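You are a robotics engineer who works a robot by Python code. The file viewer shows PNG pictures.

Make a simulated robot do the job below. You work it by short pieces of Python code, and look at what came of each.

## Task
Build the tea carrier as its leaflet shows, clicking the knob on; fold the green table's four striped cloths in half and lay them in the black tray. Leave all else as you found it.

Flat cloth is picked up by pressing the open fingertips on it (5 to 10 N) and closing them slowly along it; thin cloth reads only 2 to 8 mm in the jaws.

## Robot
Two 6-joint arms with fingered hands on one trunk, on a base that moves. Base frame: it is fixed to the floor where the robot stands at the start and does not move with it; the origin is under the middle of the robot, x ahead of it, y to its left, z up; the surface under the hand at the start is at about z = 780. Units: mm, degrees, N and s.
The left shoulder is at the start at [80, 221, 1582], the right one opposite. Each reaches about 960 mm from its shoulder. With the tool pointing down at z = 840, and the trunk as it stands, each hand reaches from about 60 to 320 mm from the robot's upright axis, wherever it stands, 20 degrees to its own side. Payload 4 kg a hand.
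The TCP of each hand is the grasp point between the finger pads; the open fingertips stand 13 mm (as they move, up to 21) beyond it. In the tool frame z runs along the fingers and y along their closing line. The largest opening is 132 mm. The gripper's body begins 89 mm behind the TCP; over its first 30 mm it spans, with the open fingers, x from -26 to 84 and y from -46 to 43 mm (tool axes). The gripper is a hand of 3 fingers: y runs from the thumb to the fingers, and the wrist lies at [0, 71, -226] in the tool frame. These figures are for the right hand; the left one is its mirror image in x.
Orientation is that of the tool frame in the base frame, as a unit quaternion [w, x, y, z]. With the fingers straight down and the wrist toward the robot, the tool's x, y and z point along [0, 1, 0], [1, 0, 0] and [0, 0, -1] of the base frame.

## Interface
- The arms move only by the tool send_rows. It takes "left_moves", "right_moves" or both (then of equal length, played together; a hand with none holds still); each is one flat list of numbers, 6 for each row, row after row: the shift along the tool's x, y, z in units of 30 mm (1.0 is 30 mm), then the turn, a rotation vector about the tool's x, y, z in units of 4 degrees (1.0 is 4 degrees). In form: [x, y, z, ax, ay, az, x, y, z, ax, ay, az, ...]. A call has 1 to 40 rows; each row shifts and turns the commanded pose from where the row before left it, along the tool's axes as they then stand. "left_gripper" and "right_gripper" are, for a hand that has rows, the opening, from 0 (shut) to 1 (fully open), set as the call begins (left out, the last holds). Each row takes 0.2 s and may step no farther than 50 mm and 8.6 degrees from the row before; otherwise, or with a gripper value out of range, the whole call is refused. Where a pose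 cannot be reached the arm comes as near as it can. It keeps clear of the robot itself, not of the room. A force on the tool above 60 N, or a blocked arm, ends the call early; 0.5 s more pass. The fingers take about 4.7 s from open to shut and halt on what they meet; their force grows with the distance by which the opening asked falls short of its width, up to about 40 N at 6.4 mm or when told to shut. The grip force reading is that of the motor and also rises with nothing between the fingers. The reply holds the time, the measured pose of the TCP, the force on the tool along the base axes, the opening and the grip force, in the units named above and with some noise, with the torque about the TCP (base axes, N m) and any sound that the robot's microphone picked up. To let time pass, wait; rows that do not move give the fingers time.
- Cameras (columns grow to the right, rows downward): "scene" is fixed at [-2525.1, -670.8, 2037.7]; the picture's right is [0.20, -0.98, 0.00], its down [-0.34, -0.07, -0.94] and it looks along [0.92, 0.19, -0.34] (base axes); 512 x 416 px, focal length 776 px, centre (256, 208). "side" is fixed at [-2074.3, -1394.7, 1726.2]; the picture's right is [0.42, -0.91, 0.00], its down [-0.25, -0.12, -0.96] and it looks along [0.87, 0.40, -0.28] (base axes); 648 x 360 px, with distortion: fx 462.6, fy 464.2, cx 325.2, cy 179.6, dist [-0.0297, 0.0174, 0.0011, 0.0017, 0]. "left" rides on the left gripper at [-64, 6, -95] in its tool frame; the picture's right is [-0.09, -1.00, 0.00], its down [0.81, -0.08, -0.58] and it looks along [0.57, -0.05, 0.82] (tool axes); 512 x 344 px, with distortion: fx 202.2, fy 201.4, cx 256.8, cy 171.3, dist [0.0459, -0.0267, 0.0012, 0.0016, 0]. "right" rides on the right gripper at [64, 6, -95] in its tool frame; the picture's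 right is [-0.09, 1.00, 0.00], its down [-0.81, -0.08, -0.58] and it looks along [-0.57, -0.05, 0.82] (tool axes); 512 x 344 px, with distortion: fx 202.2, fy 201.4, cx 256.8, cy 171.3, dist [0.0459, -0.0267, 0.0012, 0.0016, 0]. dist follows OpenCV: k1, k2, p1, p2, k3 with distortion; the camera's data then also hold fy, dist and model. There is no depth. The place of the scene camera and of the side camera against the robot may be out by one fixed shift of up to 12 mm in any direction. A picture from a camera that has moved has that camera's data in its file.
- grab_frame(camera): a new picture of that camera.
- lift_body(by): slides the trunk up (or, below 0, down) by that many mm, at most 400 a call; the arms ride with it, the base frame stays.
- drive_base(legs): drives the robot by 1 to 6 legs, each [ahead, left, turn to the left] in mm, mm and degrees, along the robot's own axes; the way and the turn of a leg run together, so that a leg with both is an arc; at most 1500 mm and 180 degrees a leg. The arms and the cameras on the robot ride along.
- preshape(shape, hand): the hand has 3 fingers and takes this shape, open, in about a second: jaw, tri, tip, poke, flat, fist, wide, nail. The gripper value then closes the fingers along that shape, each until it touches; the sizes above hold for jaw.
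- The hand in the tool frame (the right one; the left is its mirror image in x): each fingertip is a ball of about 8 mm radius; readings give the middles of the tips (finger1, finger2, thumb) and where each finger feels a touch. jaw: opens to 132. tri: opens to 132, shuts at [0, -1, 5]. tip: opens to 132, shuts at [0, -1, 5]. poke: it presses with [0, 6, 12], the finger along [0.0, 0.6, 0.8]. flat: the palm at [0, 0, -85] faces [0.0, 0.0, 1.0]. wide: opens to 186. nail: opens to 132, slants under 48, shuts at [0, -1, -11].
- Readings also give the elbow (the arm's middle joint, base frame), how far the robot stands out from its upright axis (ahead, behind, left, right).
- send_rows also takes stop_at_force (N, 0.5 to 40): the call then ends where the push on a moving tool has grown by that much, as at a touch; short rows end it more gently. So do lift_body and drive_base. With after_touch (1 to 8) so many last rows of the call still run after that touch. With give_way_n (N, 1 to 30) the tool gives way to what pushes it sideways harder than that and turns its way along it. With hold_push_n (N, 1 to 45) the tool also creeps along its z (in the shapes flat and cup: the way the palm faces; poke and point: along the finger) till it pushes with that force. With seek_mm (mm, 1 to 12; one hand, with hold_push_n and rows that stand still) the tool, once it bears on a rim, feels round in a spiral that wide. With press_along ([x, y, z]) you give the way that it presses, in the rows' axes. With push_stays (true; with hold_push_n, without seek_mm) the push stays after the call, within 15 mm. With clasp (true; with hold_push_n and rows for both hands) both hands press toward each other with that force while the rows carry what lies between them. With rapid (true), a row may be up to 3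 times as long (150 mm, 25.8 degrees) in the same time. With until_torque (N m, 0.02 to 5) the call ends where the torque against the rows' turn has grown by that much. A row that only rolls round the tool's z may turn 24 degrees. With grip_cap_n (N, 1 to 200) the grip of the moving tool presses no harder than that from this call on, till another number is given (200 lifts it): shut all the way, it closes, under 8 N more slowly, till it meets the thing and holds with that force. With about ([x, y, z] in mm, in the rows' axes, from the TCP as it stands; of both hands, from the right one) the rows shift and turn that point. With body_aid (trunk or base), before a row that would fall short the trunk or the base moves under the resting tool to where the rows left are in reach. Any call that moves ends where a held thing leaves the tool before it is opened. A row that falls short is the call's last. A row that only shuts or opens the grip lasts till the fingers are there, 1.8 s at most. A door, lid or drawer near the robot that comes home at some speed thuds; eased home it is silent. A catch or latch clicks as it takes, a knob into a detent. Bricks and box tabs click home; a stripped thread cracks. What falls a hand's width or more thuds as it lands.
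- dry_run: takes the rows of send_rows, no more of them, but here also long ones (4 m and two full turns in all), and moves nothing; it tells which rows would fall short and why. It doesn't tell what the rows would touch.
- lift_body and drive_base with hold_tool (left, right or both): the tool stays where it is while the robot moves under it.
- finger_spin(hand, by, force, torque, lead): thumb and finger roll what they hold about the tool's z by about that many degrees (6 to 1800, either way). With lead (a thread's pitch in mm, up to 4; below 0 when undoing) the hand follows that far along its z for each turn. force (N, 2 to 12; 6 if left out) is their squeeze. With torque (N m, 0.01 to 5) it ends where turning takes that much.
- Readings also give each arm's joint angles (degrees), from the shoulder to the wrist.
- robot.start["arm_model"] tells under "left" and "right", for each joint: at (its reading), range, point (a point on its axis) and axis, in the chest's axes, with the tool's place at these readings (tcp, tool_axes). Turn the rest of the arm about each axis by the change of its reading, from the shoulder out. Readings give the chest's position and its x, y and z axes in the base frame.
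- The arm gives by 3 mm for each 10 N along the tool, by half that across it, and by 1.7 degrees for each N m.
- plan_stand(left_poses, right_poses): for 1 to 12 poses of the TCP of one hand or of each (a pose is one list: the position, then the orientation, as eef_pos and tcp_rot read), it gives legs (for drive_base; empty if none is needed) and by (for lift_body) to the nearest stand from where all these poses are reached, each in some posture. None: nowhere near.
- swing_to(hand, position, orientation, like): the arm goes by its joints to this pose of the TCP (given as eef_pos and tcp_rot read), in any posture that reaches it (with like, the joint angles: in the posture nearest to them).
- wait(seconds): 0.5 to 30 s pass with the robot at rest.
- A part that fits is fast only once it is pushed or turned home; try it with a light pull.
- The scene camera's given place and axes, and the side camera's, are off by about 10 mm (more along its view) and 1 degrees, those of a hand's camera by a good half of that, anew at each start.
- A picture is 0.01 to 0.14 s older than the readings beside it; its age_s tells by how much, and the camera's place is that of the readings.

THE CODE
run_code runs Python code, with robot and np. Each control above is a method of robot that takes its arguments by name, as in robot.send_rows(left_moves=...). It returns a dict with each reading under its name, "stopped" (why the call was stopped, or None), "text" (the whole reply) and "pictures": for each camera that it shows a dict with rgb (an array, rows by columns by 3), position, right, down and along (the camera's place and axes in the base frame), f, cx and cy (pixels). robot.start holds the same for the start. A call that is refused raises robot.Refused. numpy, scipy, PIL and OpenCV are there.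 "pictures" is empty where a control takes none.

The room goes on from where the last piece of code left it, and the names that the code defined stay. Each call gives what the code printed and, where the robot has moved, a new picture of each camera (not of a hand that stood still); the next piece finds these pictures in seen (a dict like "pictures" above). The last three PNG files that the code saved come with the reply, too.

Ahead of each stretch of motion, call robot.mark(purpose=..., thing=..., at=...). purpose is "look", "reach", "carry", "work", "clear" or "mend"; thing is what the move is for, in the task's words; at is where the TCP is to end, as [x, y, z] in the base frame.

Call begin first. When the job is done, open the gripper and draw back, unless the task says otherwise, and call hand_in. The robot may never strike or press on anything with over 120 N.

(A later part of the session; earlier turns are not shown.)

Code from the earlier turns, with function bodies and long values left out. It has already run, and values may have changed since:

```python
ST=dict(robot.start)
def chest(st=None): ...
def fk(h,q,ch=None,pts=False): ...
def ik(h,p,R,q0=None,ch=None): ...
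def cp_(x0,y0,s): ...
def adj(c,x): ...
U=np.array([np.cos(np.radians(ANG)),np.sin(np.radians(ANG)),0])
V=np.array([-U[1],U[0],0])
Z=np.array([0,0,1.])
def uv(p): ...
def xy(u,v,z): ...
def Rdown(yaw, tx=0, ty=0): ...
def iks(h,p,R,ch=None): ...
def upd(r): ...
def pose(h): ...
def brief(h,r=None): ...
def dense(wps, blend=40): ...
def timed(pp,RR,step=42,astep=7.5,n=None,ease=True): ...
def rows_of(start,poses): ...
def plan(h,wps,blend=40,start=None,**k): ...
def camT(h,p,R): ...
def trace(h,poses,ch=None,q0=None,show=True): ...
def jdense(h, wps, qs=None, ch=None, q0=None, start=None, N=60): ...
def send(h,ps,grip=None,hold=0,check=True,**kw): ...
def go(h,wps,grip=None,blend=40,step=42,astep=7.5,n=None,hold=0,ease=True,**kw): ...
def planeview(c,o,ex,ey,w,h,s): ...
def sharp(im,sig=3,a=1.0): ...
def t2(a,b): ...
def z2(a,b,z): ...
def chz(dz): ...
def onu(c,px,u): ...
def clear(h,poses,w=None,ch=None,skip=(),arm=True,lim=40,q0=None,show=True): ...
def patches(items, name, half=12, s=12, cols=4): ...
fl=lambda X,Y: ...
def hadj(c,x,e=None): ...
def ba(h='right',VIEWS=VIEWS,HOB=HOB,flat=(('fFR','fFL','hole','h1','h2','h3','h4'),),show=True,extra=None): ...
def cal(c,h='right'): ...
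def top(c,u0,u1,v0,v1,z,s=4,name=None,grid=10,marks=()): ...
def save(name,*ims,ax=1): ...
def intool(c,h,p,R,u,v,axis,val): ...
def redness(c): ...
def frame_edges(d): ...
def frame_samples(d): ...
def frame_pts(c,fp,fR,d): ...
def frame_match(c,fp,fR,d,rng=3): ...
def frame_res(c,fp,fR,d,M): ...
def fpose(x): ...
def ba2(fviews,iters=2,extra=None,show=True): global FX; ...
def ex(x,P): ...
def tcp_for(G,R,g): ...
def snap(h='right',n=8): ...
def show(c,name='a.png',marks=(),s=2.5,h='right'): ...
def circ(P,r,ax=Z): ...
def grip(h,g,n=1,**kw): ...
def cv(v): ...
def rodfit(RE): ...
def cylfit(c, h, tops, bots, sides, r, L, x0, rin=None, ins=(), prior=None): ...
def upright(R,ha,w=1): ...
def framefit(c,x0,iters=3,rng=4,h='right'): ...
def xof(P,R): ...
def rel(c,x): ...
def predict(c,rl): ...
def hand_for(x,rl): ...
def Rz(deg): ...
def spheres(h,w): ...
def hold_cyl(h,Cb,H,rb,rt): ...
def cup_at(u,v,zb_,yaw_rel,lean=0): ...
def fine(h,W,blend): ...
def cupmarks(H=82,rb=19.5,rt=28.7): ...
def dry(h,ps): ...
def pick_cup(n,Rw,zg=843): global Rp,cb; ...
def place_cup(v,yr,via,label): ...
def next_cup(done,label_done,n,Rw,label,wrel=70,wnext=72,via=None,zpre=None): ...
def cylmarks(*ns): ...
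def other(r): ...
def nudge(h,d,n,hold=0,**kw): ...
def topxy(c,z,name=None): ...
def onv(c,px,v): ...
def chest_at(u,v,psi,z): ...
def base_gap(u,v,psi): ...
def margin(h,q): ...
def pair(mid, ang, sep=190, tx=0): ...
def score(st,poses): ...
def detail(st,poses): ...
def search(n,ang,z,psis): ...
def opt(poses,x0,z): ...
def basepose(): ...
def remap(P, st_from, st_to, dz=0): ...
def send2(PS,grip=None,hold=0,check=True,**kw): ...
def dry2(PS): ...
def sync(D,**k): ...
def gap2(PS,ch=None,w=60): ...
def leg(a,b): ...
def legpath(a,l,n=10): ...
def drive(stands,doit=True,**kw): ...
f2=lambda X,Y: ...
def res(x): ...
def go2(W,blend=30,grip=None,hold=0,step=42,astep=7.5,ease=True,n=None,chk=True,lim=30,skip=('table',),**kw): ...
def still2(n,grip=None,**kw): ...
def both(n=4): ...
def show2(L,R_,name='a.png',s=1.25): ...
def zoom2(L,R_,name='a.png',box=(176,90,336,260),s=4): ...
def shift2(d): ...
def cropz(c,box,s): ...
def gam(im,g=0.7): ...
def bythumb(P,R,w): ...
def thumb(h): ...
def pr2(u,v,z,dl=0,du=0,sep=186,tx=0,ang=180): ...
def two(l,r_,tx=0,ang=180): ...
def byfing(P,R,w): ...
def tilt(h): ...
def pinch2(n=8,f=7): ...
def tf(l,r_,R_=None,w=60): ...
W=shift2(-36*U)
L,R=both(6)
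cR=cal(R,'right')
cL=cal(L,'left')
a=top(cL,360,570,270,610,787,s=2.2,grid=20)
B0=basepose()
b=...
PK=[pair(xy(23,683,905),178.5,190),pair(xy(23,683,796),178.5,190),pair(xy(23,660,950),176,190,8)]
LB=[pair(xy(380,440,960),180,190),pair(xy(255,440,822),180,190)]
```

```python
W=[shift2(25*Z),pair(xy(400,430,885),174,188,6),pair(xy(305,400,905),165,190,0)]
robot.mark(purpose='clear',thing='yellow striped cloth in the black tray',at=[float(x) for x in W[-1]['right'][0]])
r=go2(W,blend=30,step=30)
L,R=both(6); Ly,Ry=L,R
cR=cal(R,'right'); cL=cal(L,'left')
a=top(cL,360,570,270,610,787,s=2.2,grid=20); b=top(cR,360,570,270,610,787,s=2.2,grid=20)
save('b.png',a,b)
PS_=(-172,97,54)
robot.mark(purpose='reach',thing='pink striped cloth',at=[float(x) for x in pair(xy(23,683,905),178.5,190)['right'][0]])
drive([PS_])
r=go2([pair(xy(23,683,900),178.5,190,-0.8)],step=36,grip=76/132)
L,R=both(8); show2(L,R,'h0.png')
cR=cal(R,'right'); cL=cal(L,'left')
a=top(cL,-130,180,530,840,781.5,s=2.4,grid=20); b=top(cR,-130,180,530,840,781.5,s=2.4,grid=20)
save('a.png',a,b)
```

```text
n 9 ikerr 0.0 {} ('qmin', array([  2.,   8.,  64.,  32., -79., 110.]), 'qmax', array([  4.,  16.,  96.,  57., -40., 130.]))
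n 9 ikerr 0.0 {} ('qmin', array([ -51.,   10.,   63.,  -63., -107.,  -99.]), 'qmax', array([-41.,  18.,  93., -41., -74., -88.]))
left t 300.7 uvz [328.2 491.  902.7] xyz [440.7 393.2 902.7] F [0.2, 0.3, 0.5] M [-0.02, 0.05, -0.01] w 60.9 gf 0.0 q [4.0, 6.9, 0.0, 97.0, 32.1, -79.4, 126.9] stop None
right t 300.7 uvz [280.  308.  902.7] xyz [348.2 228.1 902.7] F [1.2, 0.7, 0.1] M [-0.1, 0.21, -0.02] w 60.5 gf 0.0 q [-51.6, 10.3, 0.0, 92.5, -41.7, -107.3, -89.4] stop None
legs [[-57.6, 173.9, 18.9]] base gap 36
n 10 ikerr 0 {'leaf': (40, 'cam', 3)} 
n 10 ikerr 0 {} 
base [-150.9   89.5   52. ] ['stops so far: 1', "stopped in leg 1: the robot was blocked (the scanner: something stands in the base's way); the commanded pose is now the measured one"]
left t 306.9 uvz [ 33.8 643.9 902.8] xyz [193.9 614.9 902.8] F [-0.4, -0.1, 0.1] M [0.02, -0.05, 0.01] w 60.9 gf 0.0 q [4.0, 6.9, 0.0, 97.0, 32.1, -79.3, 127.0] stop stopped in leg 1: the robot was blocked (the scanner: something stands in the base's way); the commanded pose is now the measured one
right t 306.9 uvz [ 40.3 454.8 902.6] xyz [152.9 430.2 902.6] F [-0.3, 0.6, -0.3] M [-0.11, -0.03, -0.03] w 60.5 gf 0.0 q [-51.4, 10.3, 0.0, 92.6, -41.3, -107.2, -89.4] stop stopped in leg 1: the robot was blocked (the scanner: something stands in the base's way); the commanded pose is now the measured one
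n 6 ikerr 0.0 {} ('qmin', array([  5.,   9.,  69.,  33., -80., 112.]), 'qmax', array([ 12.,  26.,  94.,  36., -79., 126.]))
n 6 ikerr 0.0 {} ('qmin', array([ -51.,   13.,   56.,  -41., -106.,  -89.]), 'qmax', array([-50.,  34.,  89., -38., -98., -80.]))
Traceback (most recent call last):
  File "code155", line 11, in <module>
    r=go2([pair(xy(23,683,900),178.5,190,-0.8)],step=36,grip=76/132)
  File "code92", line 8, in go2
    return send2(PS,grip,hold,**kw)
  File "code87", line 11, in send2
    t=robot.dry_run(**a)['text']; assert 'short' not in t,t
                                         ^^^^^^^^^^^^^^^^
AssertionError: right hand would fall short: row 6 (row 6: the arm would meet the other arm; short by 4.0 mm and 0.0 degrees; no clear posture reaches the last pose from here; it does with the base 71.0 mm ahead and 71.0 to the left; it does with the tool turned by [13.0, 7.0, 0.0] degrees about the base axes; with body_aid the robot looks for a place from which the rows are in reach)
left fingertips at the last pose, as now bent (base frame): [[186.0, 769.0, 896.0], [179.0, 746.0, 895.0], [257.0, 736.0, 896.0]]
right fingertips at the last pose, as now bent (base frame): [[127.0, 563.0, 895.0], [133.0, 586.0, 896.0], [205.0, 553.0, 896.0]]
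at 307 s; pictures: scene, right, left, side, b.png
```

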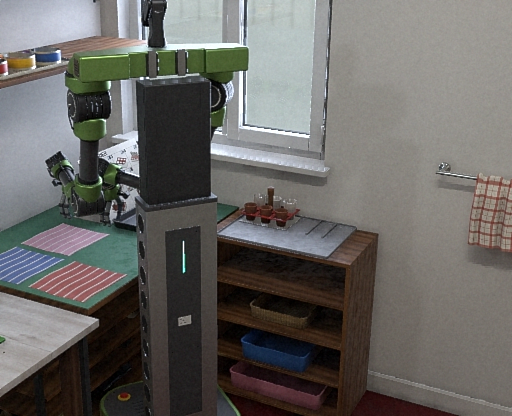

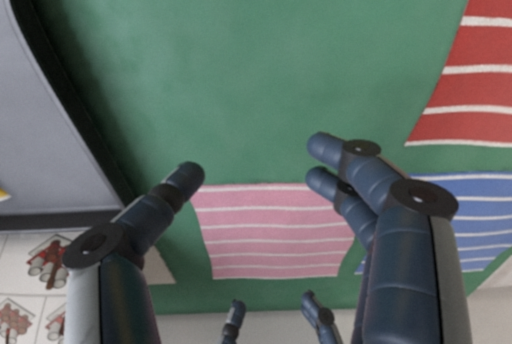

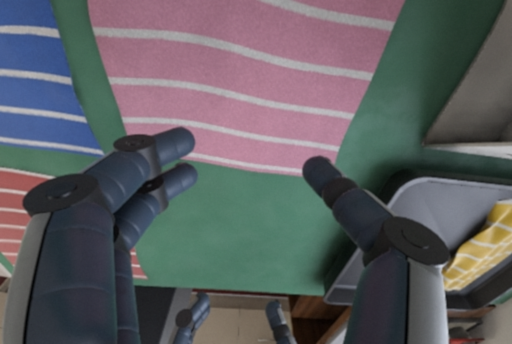

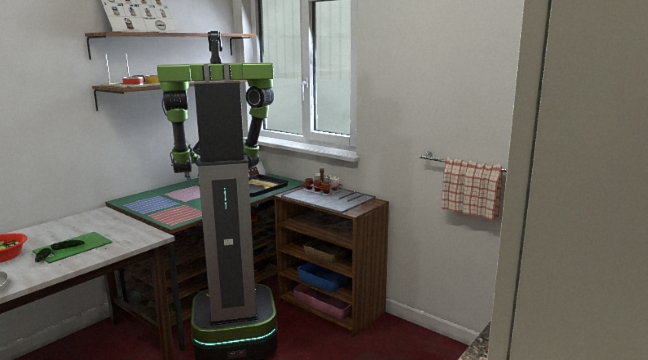

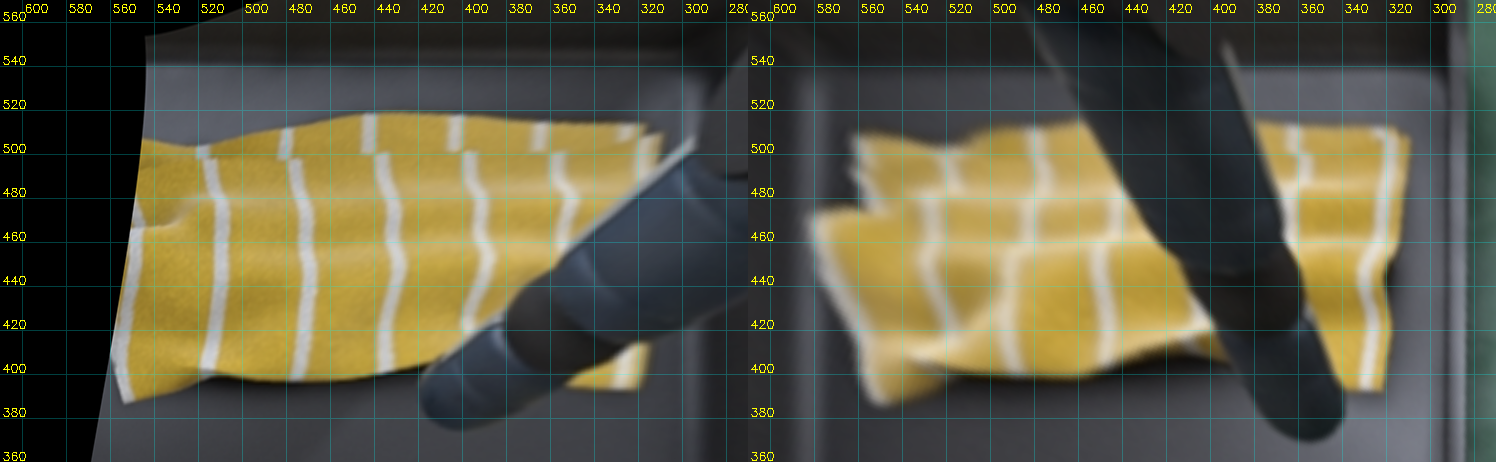

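```python
B0=basepose(); print(B0,np.hypot(B0[0]+411,B0[1]-272))
_bg=base_gap
def base_gap(u,v,psi):
    g=[np.hypot(u+411,v-272)-318+20,np.hypot(u+505,v-238)-345+20,np.hypot(max(333-u,0),max(v-222,0))-300+20,490-v-300+20]
    return min(min(g),_bg(u,v,psi))
def pr3(u,v,z,sep,al,ar,line=178.5,tx=-0.8):
    W=pair(xy(u,v,z),line,sep); return {'left':(W['left'][0],Rdown(al,tx)),'right':(W['right'][0],Rdown(ar,tx))}
def g2(st,poses):
    return gap2({h:[P[h] for P in poses] for h in('left','right')},ch=chest_at(*st),w=76)
def dryat(st,poses):
    B=basepose(); dz=1452-st[3]
    a={h+'_moves':rows_of(pose(h),[remap(P[h],st[:3],B,dz) for P in poses]) for h in('left','right')}
    t=robot.dry_run(**a)['text']; return 'ok' if 'short' not in t else t[:170]
PK=[pr3(23,683,900,190,178.5,178.5),pr3(23,683,796,190,178.5,178.5),pr3(23,660,950,190,178.5,178.5)]
print('here',[g2((*B0,1452),[P]) for P in PK])
res=[]
for (u,v) in[(-150,80),(-135,103),(-120,130),(-105,170),(-180,45),(-210,18)]:
    for psi in(48,56,64,72,80):
        for z in(1452,1400):
            st=(u,v,psi,z); s=score(st,PK)
            if s>0: res.append((st,round(s,1),g2(st,PK),round(base_gap(u,v,psi))))
for x in sorted(res,key=lambda x:-min(x[1]*3,x[2]))[:14]: print(x)
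```

```text
[-150.9   89.5   52. ] 317.75323743749027
here [-5, 19, 2]
((-135, 103, 64, 1452), np.float64(1.3), -1, 26)
((-150, 80, 56, 1400), np.float64(1.1), -3, 26)
((-150, 80, 48, 1400), np.float64(4.6), -6, 26)
((-135, 103, 56, 1452), np.float64(4.3), -6, 26)
((-120, 130, 56, 1452), np.float64(1.3), -6, 26)
((-135, 103, 48, 1400), np.float64(1.7), -8, 26)
((-105, 170, 48, 1452), np.float64(0.3), -9, -7)
((-120, 130, 48, 1452), np.float64(4.4), -11, 26)
at 307 s; pictures: none, as the robot has not moved
```

```python
st=(*B0,1452)
for al,ar,sep in[(178.5,178.5,190),(178.5,178.5,200),(172,186,196),(178.5,190,196),(170,190,196),(168,178.5,196),(178.5,195,196)]:
    PK=[pr3(23,683,860,sep,al,ar),pr3(23,683,796,sep,al,ar),pr3(23,670,870,sep,al,ar),pr3(30,630,945,sep,al,ar)]
    print(al,ar,sep,round(score(st,PK),1),[g2(st,[P]) for P in PK],dryat(st,PK))
detail(st,PK)
L,R=both(8)
cR=cal(R,'right'); cL=cal(L,'left')
a=top(cL,-130,180,530,840,781.5,s=2.4,grid=20); b=top(cR,-130,180,530,840,781.5,s=2.4,grid=20)
save('a.png',a,b)
```

```text
178.5 178.5 190 -4.8 [-1, 19, -2, 9] left hand would fall short: row 4 (row 4: the arm would meet the other arm; short by 73.0 mm and 0.0 degrees; another posture of the arm reaches the last pose; with body_
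178.5 178.5 200 -1.8 [3, 25, 2, 13] ok
172 186 196 7.6 [11, 34, 9, 19] ok
178.5 190 196 12.1 [10, 31, 9, 20] ok
170 190 196 12.1 [13, 40, 11, 23] ok
168 178.5 196 -3.0 [8, 34, 6, 15] ok
178.5 195 196 14.9 [14, 35, 13, 24] ok
   right [ 20.4 585.  860. ] [-50.  31.  54. -39. -84. -90.] 0
   right [ 20.4 585.  796. ] [-50.  37.  33. -41. -72. -79.] 0
   right [ 20.4 572.  870. ] [-50.  28.  61. -39. -87. -92.] 0
   right [ 27.4 532.  945. ] [ -50.   21.   84.  -40. -100. -102.] 0
   left [ 25.6 781.  860. ] [ 12.  28.  59.  37. -73. 108.] 0
   left [ 25.6 781.  796. ] [ 12.  32.  41.  41. -62.  98.] 0
   left [ 25.6 768.  870. ] [ 12.  25.  65.  36. -75. 110.] 0
   left [ 32.6 728.  945. ] [  9.  20.  85.  34. -86. 121.] 0
at 307 s; pictures: scene, side, a.png
```

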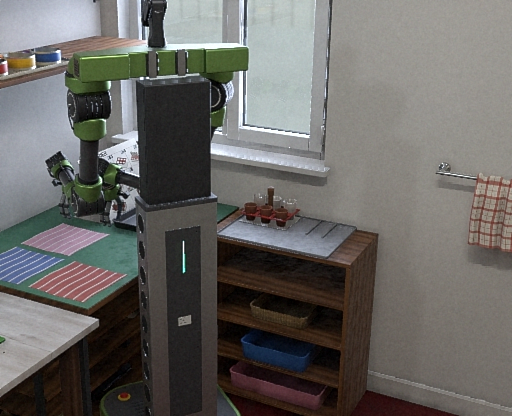

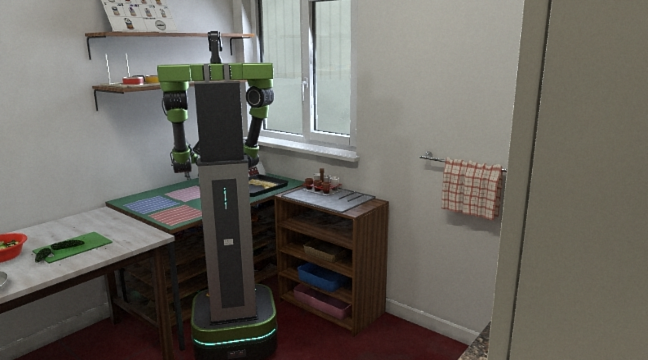

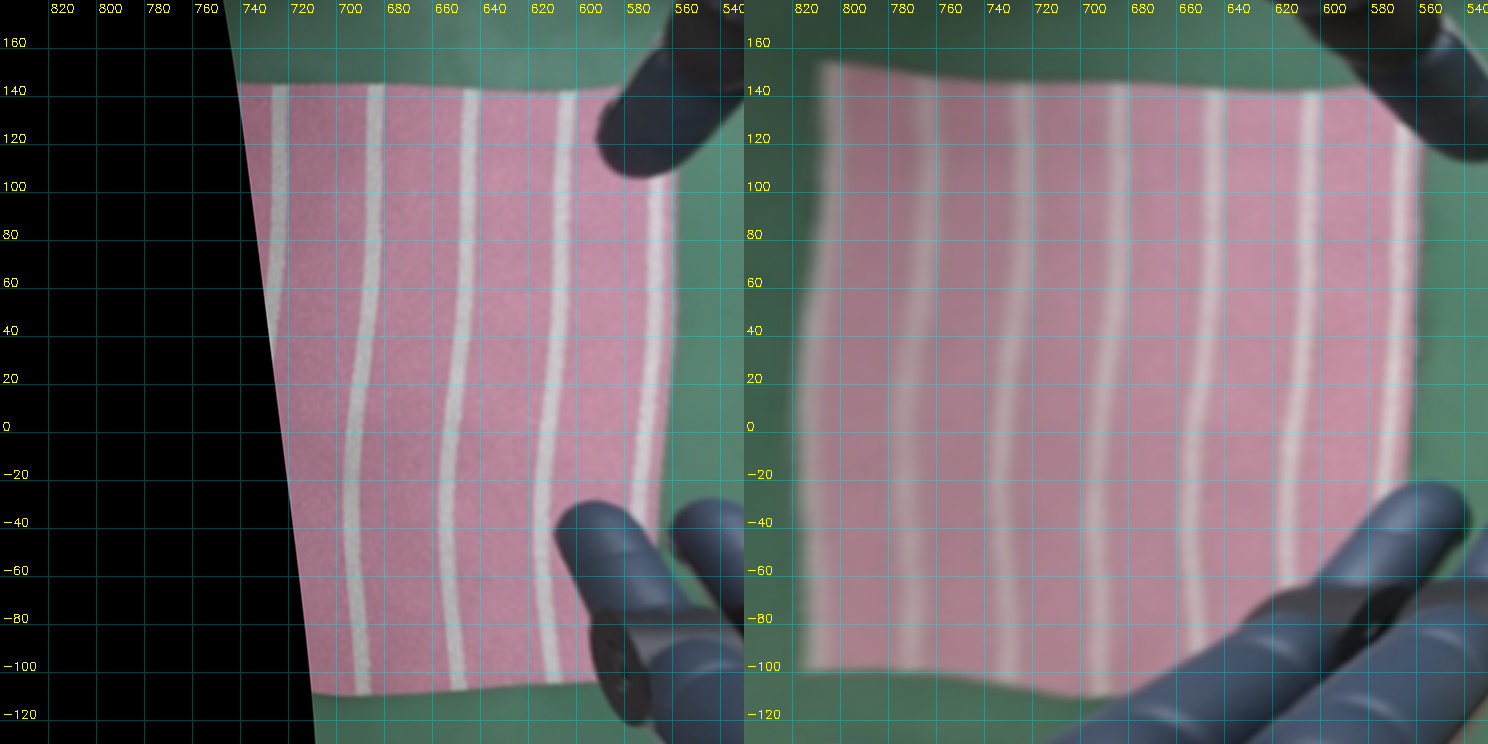

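```python
def hands(l,r_,al,ar,tx=-1.1): return {'left':(xy(*l),Rdown(al,tx)),'right':(xy(*r_),Rdown(ar,tx))}
W=[hands((27,770,872),(26,574,872),179,188),hands((25,787,845),(21.5,590,845),179,188)]
robot.mark(purpose='reach',thing='pink striped cloth',at=[float(x) for x in xy(21.5,590,796)])
r=go2(W,blend=25,step=32,grip=68/132)
L,R=both(8); show2(L,R,'h0.png'); L0,R0=L,R
cR=cal(R,'right'); cL=cal(L,'left')
a=top(cL,-130,180,530,840,781.5,s=2.4,grid=20); b=top(cR,-130,180,530,840,781.5,s=2.4,grid=20)
save('a.png',a,b)
```

```text
n 7 ikerr 0.0 {} ('qmin', array([  5.,   9.,  55.,  32., -79., 106.]), 'qmax', array([ 13.,  29.,  94.,  37., -71., 125.]))
n 7 ikerr 0.0 {} ('qmin', array([ -51.,   12.,   46.,  -41., -105.,  -90.]), 'qmax', array([-49.,  35.,  89., -39., -85., -82.]))
left t 309.3 uvz [ 24.6 786.9 844.8] xyz [220.8 755.7 844.8] F [0.2, -0.4, 0.0] M [0.09, 0.03, 0.03] w 67.0 gf 0.1 q [12.9, 28.1, 0.0, 57.3, 37.3, -71.2, 106.3] stop None
right t 309.3 uvz [ 21.  590.3 845.4] xyz [168.1 566.2 845.4] F [0.1, -0.2, 1.3] M [0.01, 0.06, 0.0] w 67.7 gf 0.0 q [-49.9, 33.9, 0.0, 47.6, -39.1, -85.7, -81.3] stop None
at 309 s; pictures: scene, right, left, side, h0.png, a.png
```

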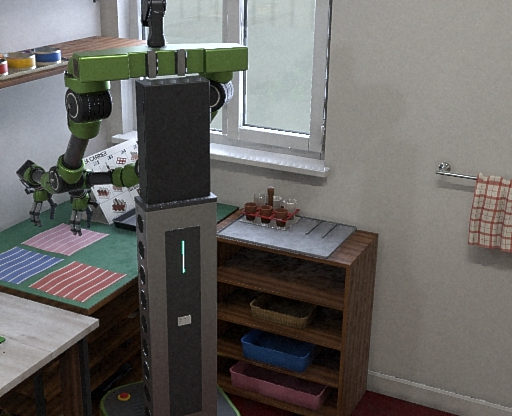

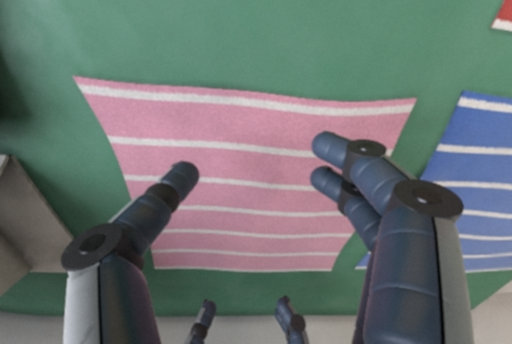

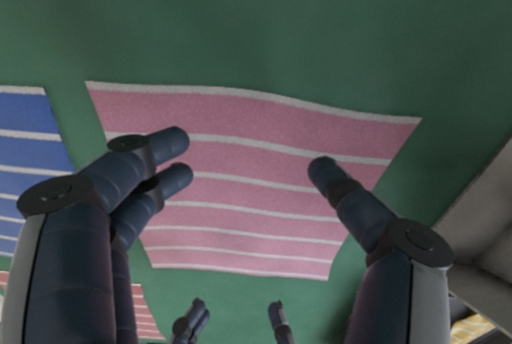

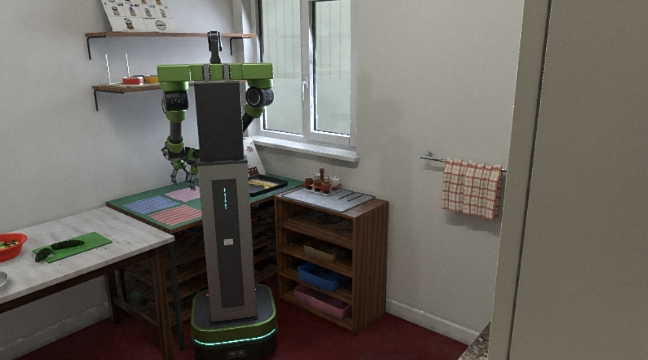

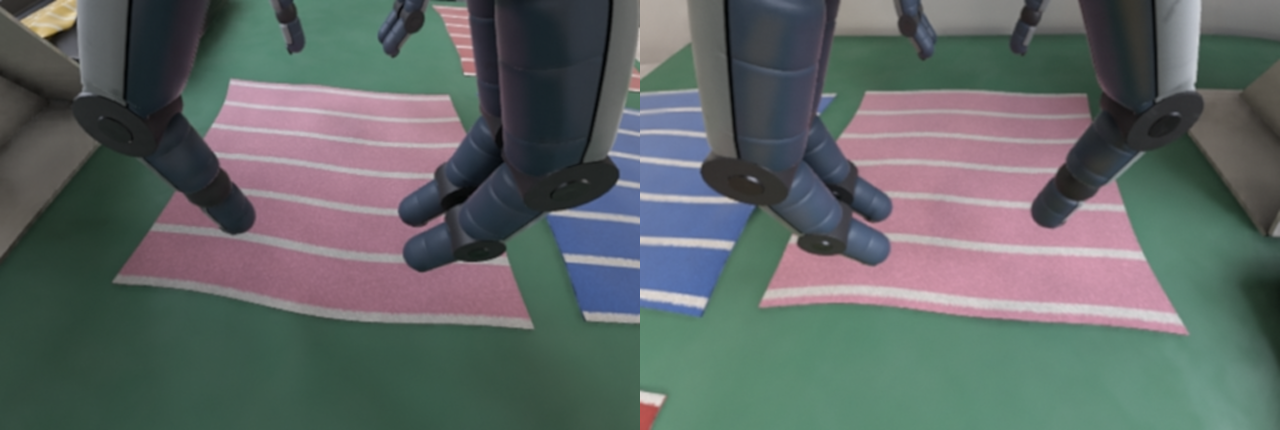

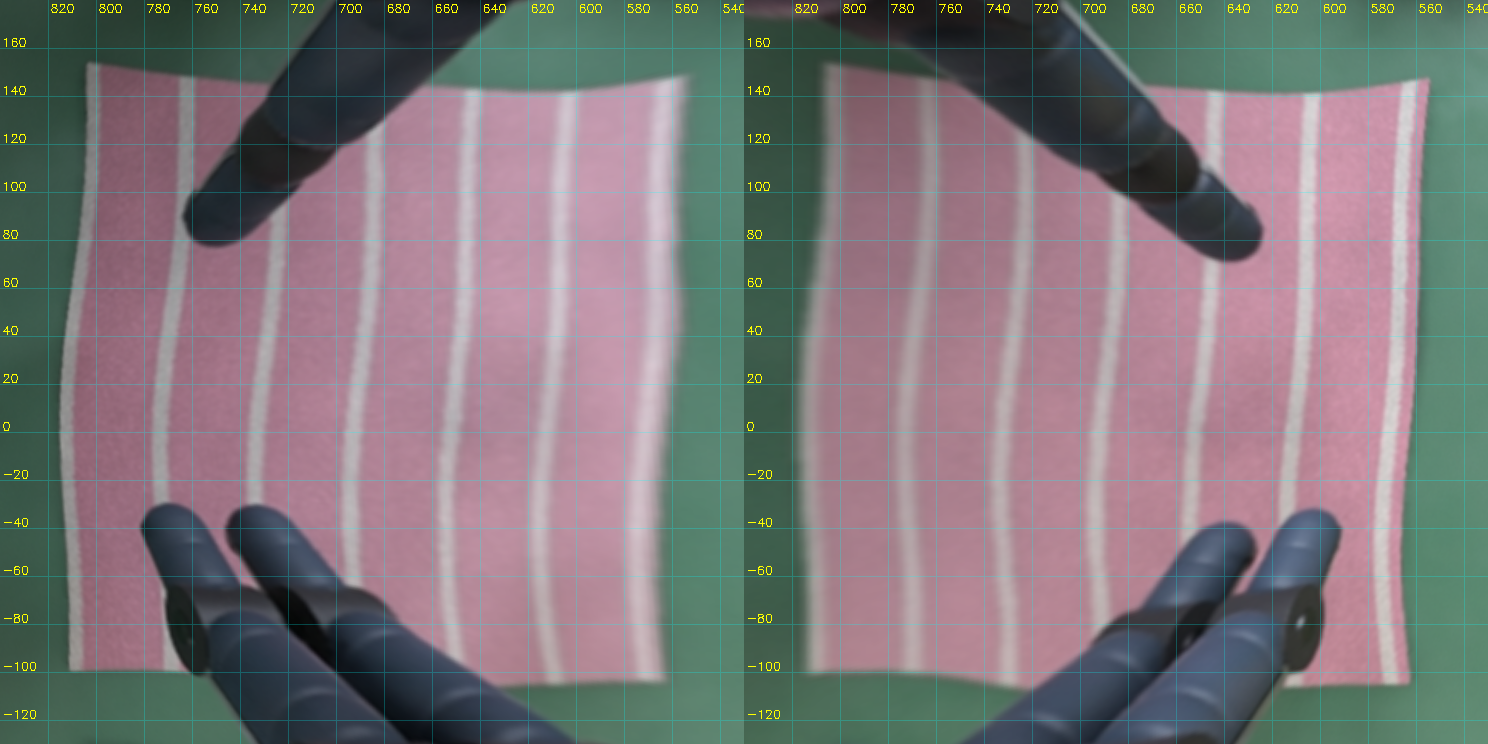

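```python
def FM(h): return np.array(ST[h+'_contact_force']),np.array(ST[h+'_moment'])
def cop(h,base):
    F,M=FM(h); dF=F-base[0]; dM=M-base[1]; R_=pose(h)[1]
    dM=dM-np.cross(-0.013*Z,dF)
    return round(float(dF[2]),1),round(float(-dM@R_[:,0]/dF[2]*1000)),round(float(dM@R_[:,1]/dF[2]*1000))
r=go2([hands((25.5,784,799),(20.5,591,799),179,188)],step=16,hold=2)
base={h:FM(h) for h in('left','right')}
r=still2(6,hold_push_n=9)
for h in base: print(h,cop(h,base[h]),tilt(h),ST[h+'_fingertips'],ST[h+'_mean force'])
```

```text
n 5 ikerr 0.0 {} ('qmin', array([ 12.,  29.,  44.,  37., -70., 100.]), 'qmax', array([ 13.,  32.,  55.,  40., -63., 105.]))
n 5 ikerr 0.0 {} ('qmin', array([-50.,  35.,  26., -40., -84., -80.]), 'qmax', array([-50.,  41.,  45., -39., -74., -73.]))
left t 310.8 uvz [ 25.5 784.3 799.3] xyz [221.1 752.9 799.3] F [-0.2, 0.1, 0.2] M [-0.01, -0.02, 0.01] w 67.0 gf 0.1 q [12.7, 30.6, 0.0, 45.3, 39.7, -63.7, 100.1] stop None
right t 310.8 uvz [ 20.7 590.4 798.9] xyz [167.9 566.4 798.9] F [0.2, 0.7, 0.8] M [-0.15, 0.08, -0.01] w 67.7 gf 0.1 q [-50.0, 39.9, 0.0, 28.6, -40.6, -75.5, -73.3] stop None
left t 312.7 uvz [ 26.3 784.5 794.3] xyz [221.9 752.9 794.3] F [-2.0, -2.0, 10.0] M [-0.06, -0.02, -0.01] w 66.6 gf 0.1 q [12.7, 31.8, 0.0, 42.0, 40.6, -62.0, 98.5] stop None
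    ['left_touch: [-, -, [1.1, -45.4, 14.2]]', 'right_touch: [-, -, [-0.3, -47.5, 13.8]]']
right t 312.7 uvz [ 20.8 591.  794.4] xyz [168.1 567.  794.4] F [0.7, -1.6, 7.3] M [-0.11, 0.0, 0.06] w 67.7 gf 0.1 q [-49.9, 43.5, 0.0, 20.5, -41.5, -72.1, -70.3] stop None
    ['left_touch: [-, -, [1.1, -45.4, 14.2]]', 'right_touch: [-, -, [-0.3, -47.5, 13.8]]']
['stops so far: 1']
left (9.8, -3, 2) (-0.82, -0.05) [[-11.9, 43.0, 5.7], [11.7, 41.7, 5.1], [-0.6, -41.7, 4.4]] [-0.96, -1.21, 7.0]
right (6.5, -10, -12) (-0.81, 0.04) [[12.2, 40.6, 5.1], [-11.3, 41.9, 4.2], [0.0, -43.1, 4.3]] [0.38, -1.24, 6.18]
at 313 s; pictures: scene, right, left, side
```

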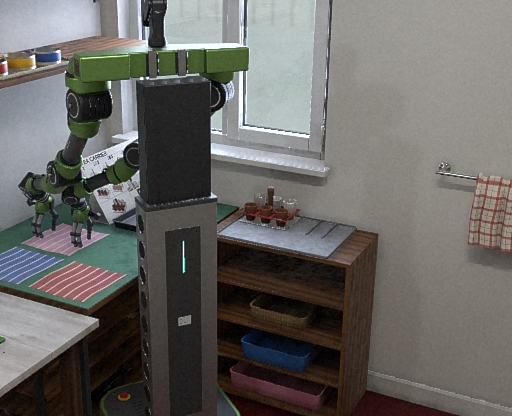

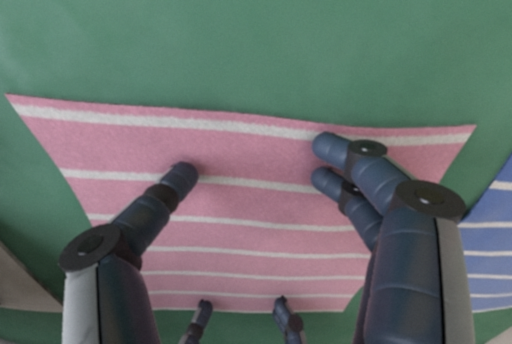

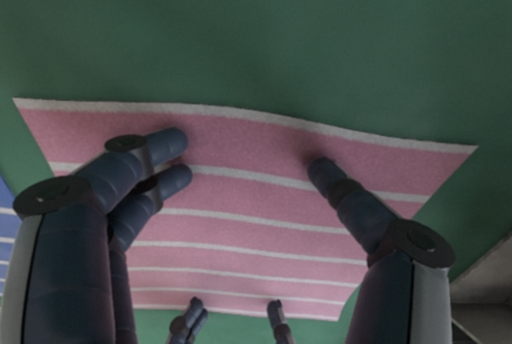

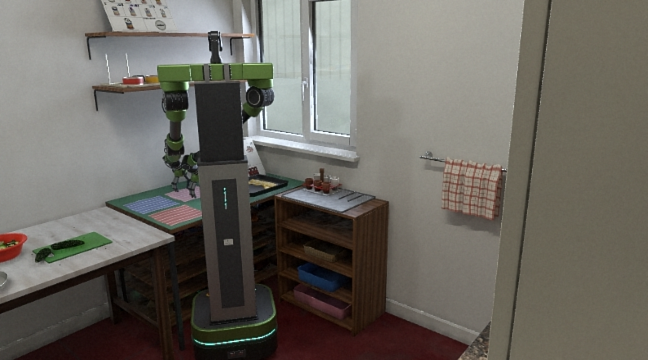

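```python
r=still2(10,grip=0,hold_push_n=9,grip_cap_n=7); print(r['stopped'])
for h in base: print(h,cop(h,base[h]),ST[h+'_fingertips'])
L,R=both(8); show2(L,R,'h0.png')
cR=cal(R,'right'); cL=cal(L,'left')
a=top(cL,-130,180,530,840,781.5,s=2.4,grid=20); b=top(cR,-130,180,530,840,781.5,s=2.4,grid=20)
save('a.png',a,b)
```

```text
left t 317.2 uvz [ 23.6 785.5 794.4] xyz [219.5 754.6 794.4] F [-5.8, 0.9, 10.9] M [0.22, 0.43, 0.11] w 23.8 gf 6.9 q [12.5, 31.9, 0.0, 42.0, 39.4, -61.8, 98.8] stop None
    ['right_touch: [-, -, [-2.2, -21.2, 12.5]]']
right t 317.2 uvz [ 17.7 591.9 793.4] xyz [165.3 568.6 793.4] F [-5.1, -0.7, 11.6] M [-0.17, 0.49, -0.03] w 29.2 gf 7.1 q [-49.7, 46.2, 0.0, 14.9, -41.1, -69.6, -69.1] stop None
    ['right_touch: [-, -, [-2.2, -21.2, 12.5]]']
['stops so far: 1']
None
left (10.7, 40, -10) [[-12.2, 25.3, 4.5], [12.3, 14.7, 4.5], [0.4, -16.7, 1.5]]
right (10.8, 31, 3) [[11.0, 28.1, 5.4], [-11.4, 13.7, 3.4], [-0.8, -19.9, 1.5]]
at 318 s; pictures: scene, right, left, side, h0.png, a.png
```

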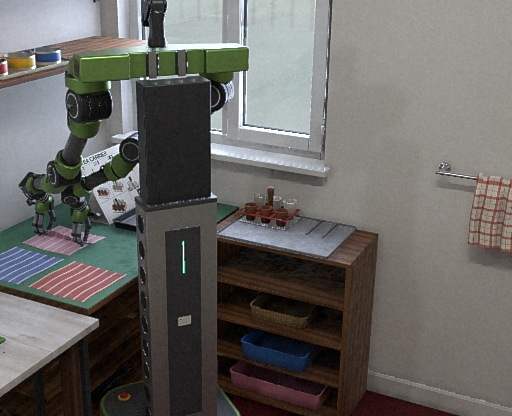

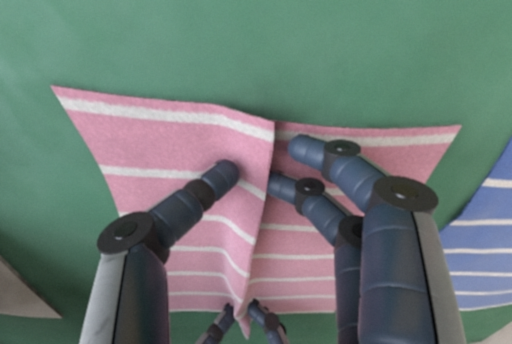

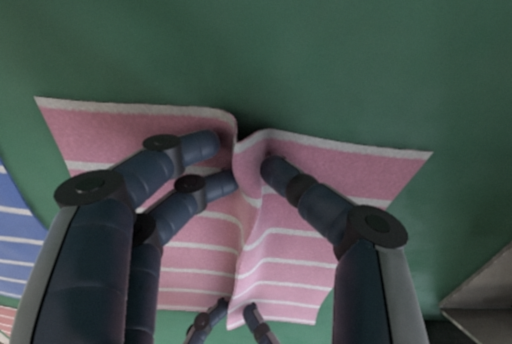

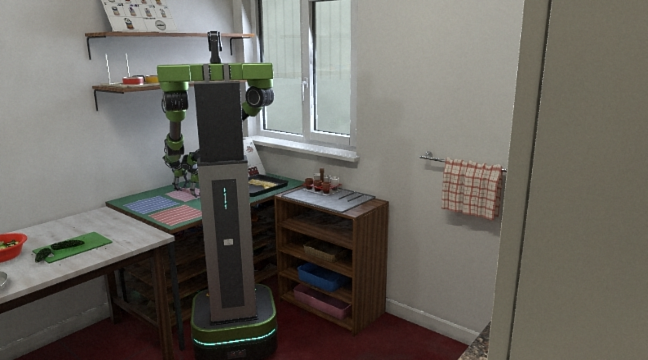

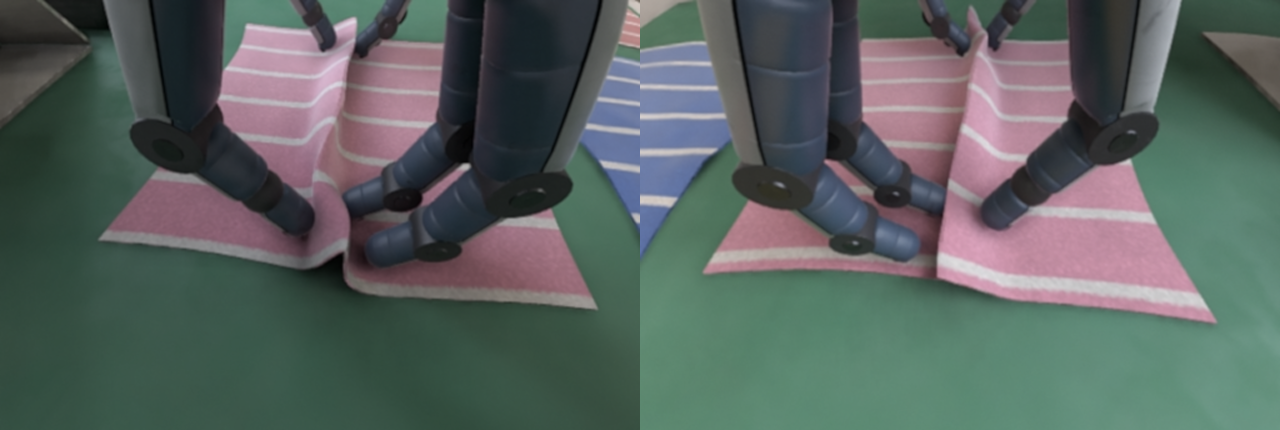

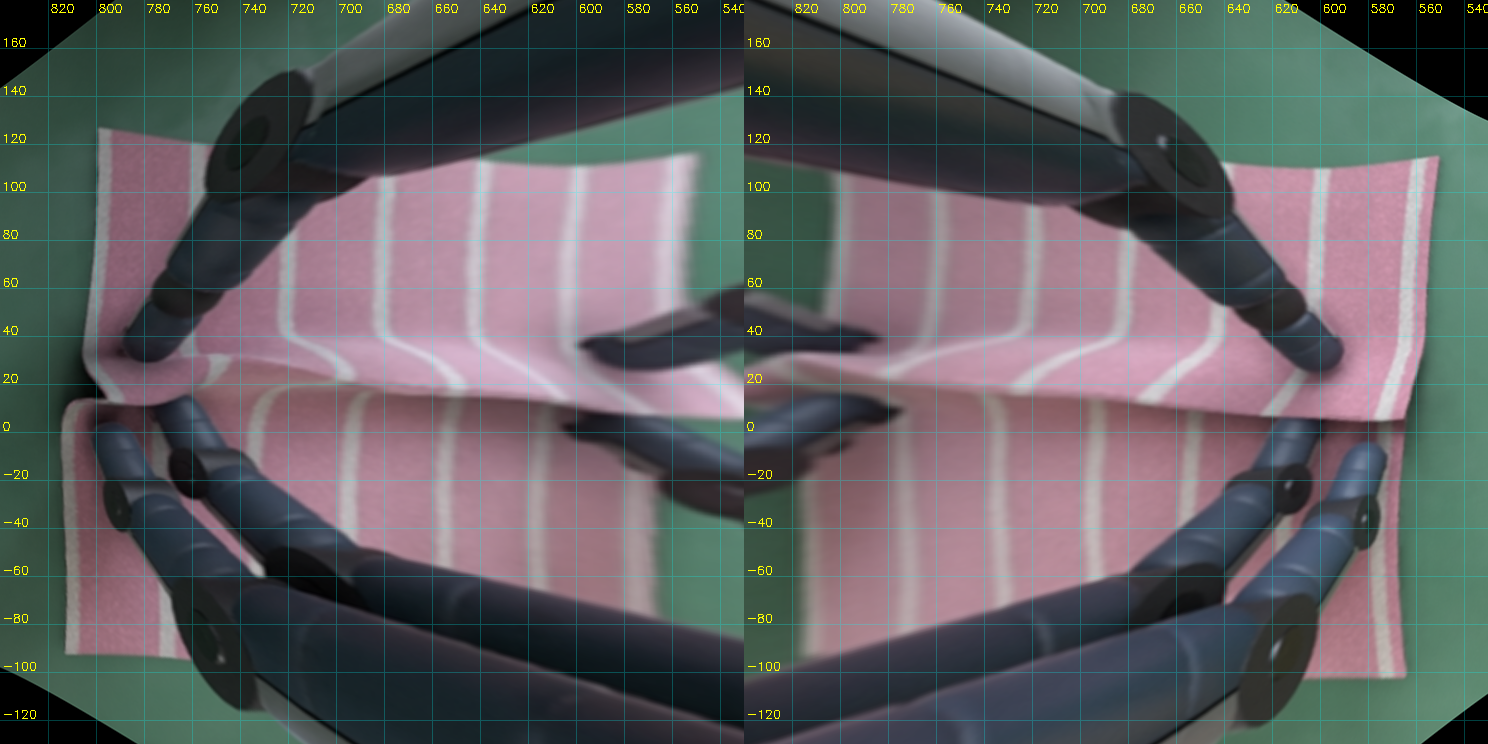

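```python
robot.mark(purpose='work',thing='pink striped cloth: pinch up its midline',at=[float(x) for x in pose('right')[0]-32*U])
W=shift2(-24*U); W['right']=(W['right'][0]-8*U-2*V,W['right'][1])
r=go2([W],n=3,ease=False,hold=4); print(r['stopped'])
for h in base: print(h,cop(h,base[h]),ST[h+'_fingertips'])
L,R=both(8); show2(L,R,'h0.png')
cR=cal(R,'right'); cL=cal(L,'left')
a=top(cL,-130,180,530,840,781.5,s=2.4,grid=20); b=top(cR,-130,180,530,840,781.5,s=2.4,grid=20)
save('a.png',a,b)
```

```text
n 3 ikerr 0.0 {} ('qmin', array([ 13.,  30.,  42.,  39., -64.,  98.]), 'qmax', array([ 15.,  32.,  45.,  39., -62.,  98.]))
n 3 ikerr 3.8 {} ('qmin', array([-52.,  48.,  12., -41., -70., -67.]), 'qmax', array([-50.,  48.,  12., -41., -69., -66.]))
Traceback (most recent call last):
  File "code161", line 3, in <module>
    r=go2([W],n=3,ease=False,hold=4); print(r['stopped'])
  File "code92", line 7, in go2
    b,e=clear(h,PS[h],lim=lim,skip=skip); assert e<1.5 and all(x[0]>2 for x in b.values()),(h,e,b)
                                                 ^^^^^^^^^^^^^^^^^^^^^^^^^^^^^^^^^^^^^^^^^
AssertionError: ('right', 3.8410803933412327, {})
at 318 s; pictures: none, as the robot has not moved
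```

```python
pl,Rl=pose('left'); pr,Rr=pose('right')
W={'left':(pl-24*U-4*V,Rl),'right':(pr-31*U-5*V,Rz(3)@Rr)}
detail((*basepose(),1452),[W])
r=go2([W],n=3,ease=False,hold=4); print(r['stopped'])
for h in base: print(h,cop(h,base[h]),ST[h+'_fingertips'])
L,R=both(8); show2(L,R,'h0.png')
cR=cal(R,'right'); cL=cal(L,'left')
a=top(cL,-130,180,530,840,781.5,s=2.4,grid=20); b=top(cR,-130,180,530,840,781.5,s=2.4,grid=20)
save('a.png',a,b)
```

```text
right [-13.3 586.9 793.4] [-52.  47.  12. -41. -68. -68.] 1
   left [ -0.4 781.5 794.4] [ 15.  29.  46.  39. -64.  98.] 0
n 3 ikerr 0.0 {} ('qmin', array([ 13.,  29.,  42.,  39., -64.,  99.]), 'qmax', array([ 14.,  32.,  46.,  39., -62.,  99.]))
n 3 ikerr 0.4 {} ('qmin', array([-52.,  47.,  10., -42., -68., -68.]), 'qmax', array([-50.,  48.,  12., -41., -68., -67.]))
left t 319.5 uvz [  3.1 781.4 793.4] xyz [198.6 755.7 793.4] F [0.5, -0.7, 0.9] M [0.0, -0.01, -0.01] w 13.9 gf 7.3 q [14.8, 28.2, 0.0, 48.1, 40.2, -65.2, 98.1] stop stopped in row 5 (right hand): the held thing left the tool; the commanded pose is now the measured one
right t 319.5 uvz [-11.8 589.1 795.3] xyz [136.1 573.3 795.3] F [-3.5, -2.8, 7.2] M [-0.08, 0.07, 0.0] w 15.3 gf 0.1 q [-53.1, 45.4, 0.0, 16.9, -41.8, -71.5, -69.1] stop stopped in row 5 (right hand): the held thing left the tool; the commanded pose is now the measured one
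stopped in row 5 (right hand): the held thing left the tool; the commanded pose is now the measured one
left (0.7, 34, -21) [[-12.1, 10.5, 3.2], [12.4, 9.7, 2.3], [0.3, -12.3, 1.6]]
right (6.4, -8, -19) [[11.7, 9.6, 6.1], [-11.5, 6.1, 5.9], [-0.7, -25.4, 3.8]]
at 320 s; pictures: scene, right, left, side, h0.png, a.png
```

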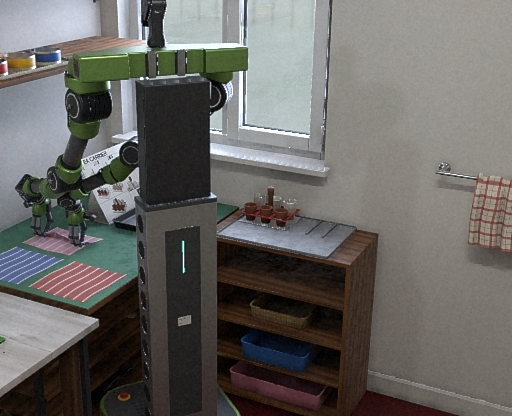

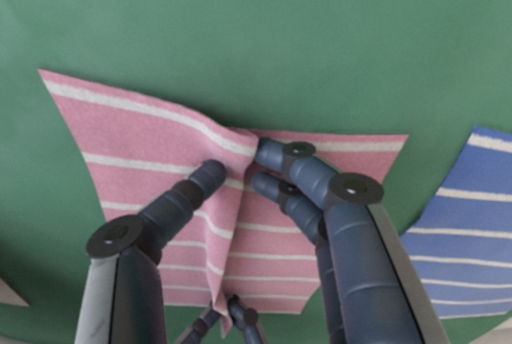

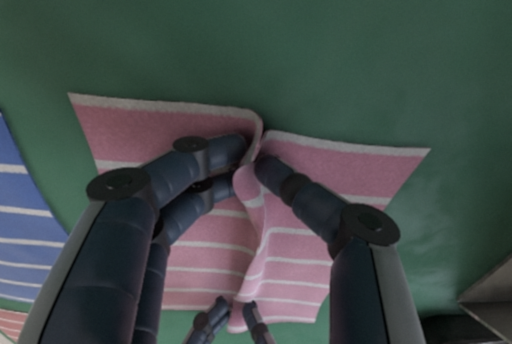

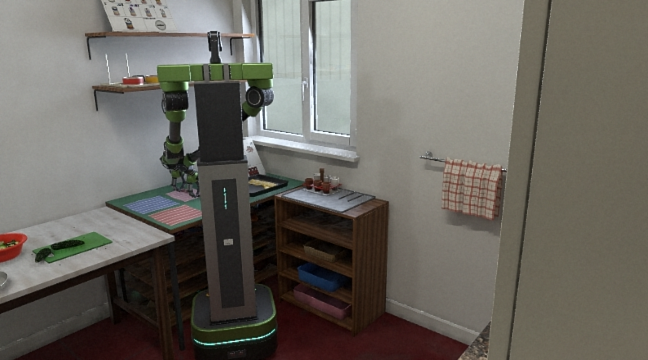

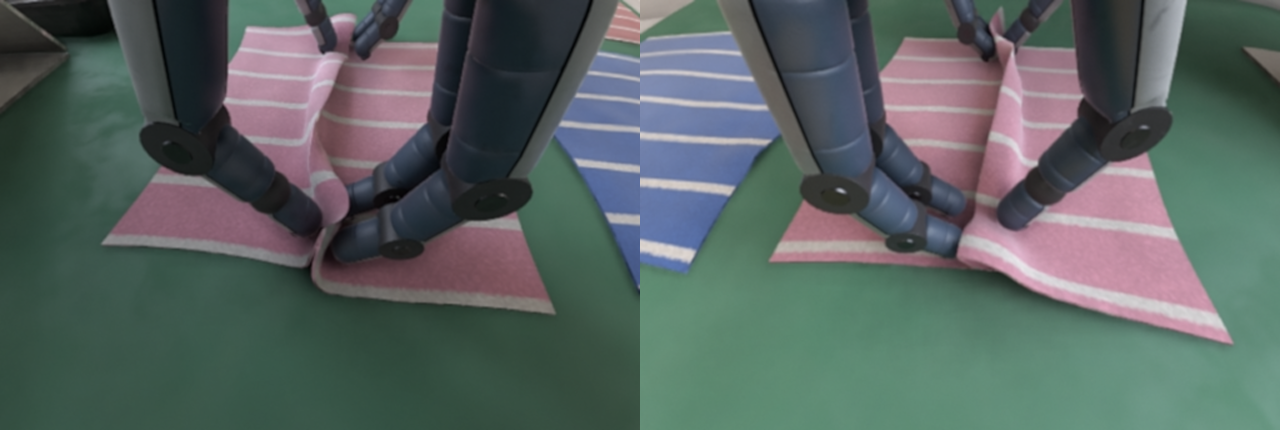

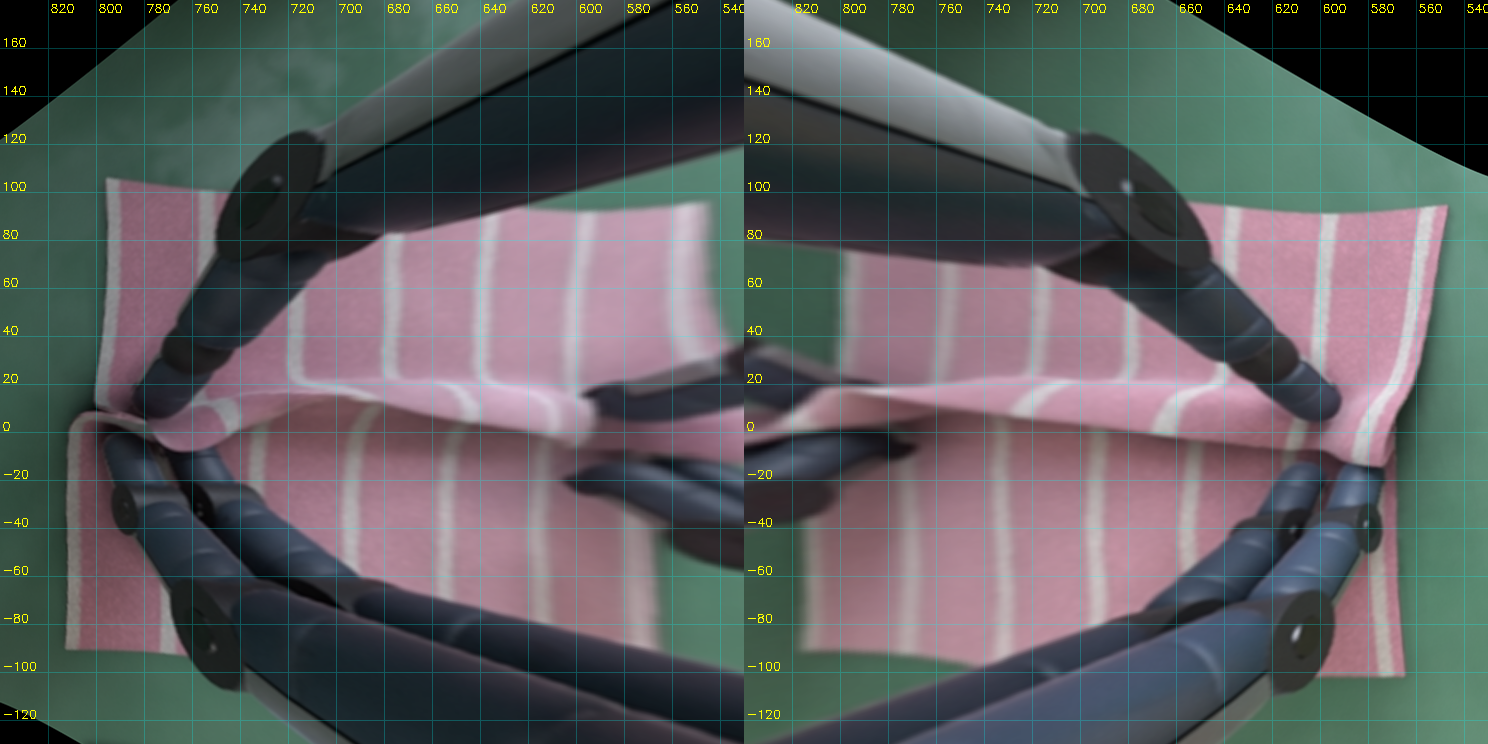

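```python
r=upd(robot.send_rows(left_moves=[0.]*30,right_moves=[0.]*30,left_gripper=0,right_gripper=0,grip_cap_n=20)); brief('left'); brief('right'); print(r['stopped'])
for h in base: print(h,ST[h+'_fingertips'])
L,R=both(8); show2(L,R,'h0.png')
cR=cal(R,'right'); cL=cal(L,'left')
a=top(cL,-130,180,530,840,781.5,s=2.4,grid=20); b=top(cR,-130,180,530,840,781.5,s=2.4,grid=20)
save('a.png',a,b)
```

```text
left t 320.9 uvz [  3.9 781.5 793. ] xyz [199.4 755.6 793. ] F [0.6, -1.1, 1.0] M [-0.05, 0.13, -0.02] w 10.5 gf 20.3 q [14.8, 28.1, 0.0, 48.4, 40.1, -65.2, 98.2] stop None
right t 320.9 uvz [ -9.5 589.8 794.1] xyz [138.5 573.4 794.1] F [0.0, 1.3, 3.0] M [0.03, -0.08, 0.04] w 6.5 gf 19.8 q [-53.0, 45.3, 0.0, 17.0, -42.0, -71.3, -68.9] stop None
None
left [[-11.8, 7.8, 3.1], [12.9, 7.1, 2.8], [0.2, -8.8, 1.6]]
right [[12.4, -1.8, 3.3], [-11.3, -3.5, 2.7], [0.1, -16.6, 0.6]]
at 321 s; pictures: scene, right, side, h0.png, a.png
```

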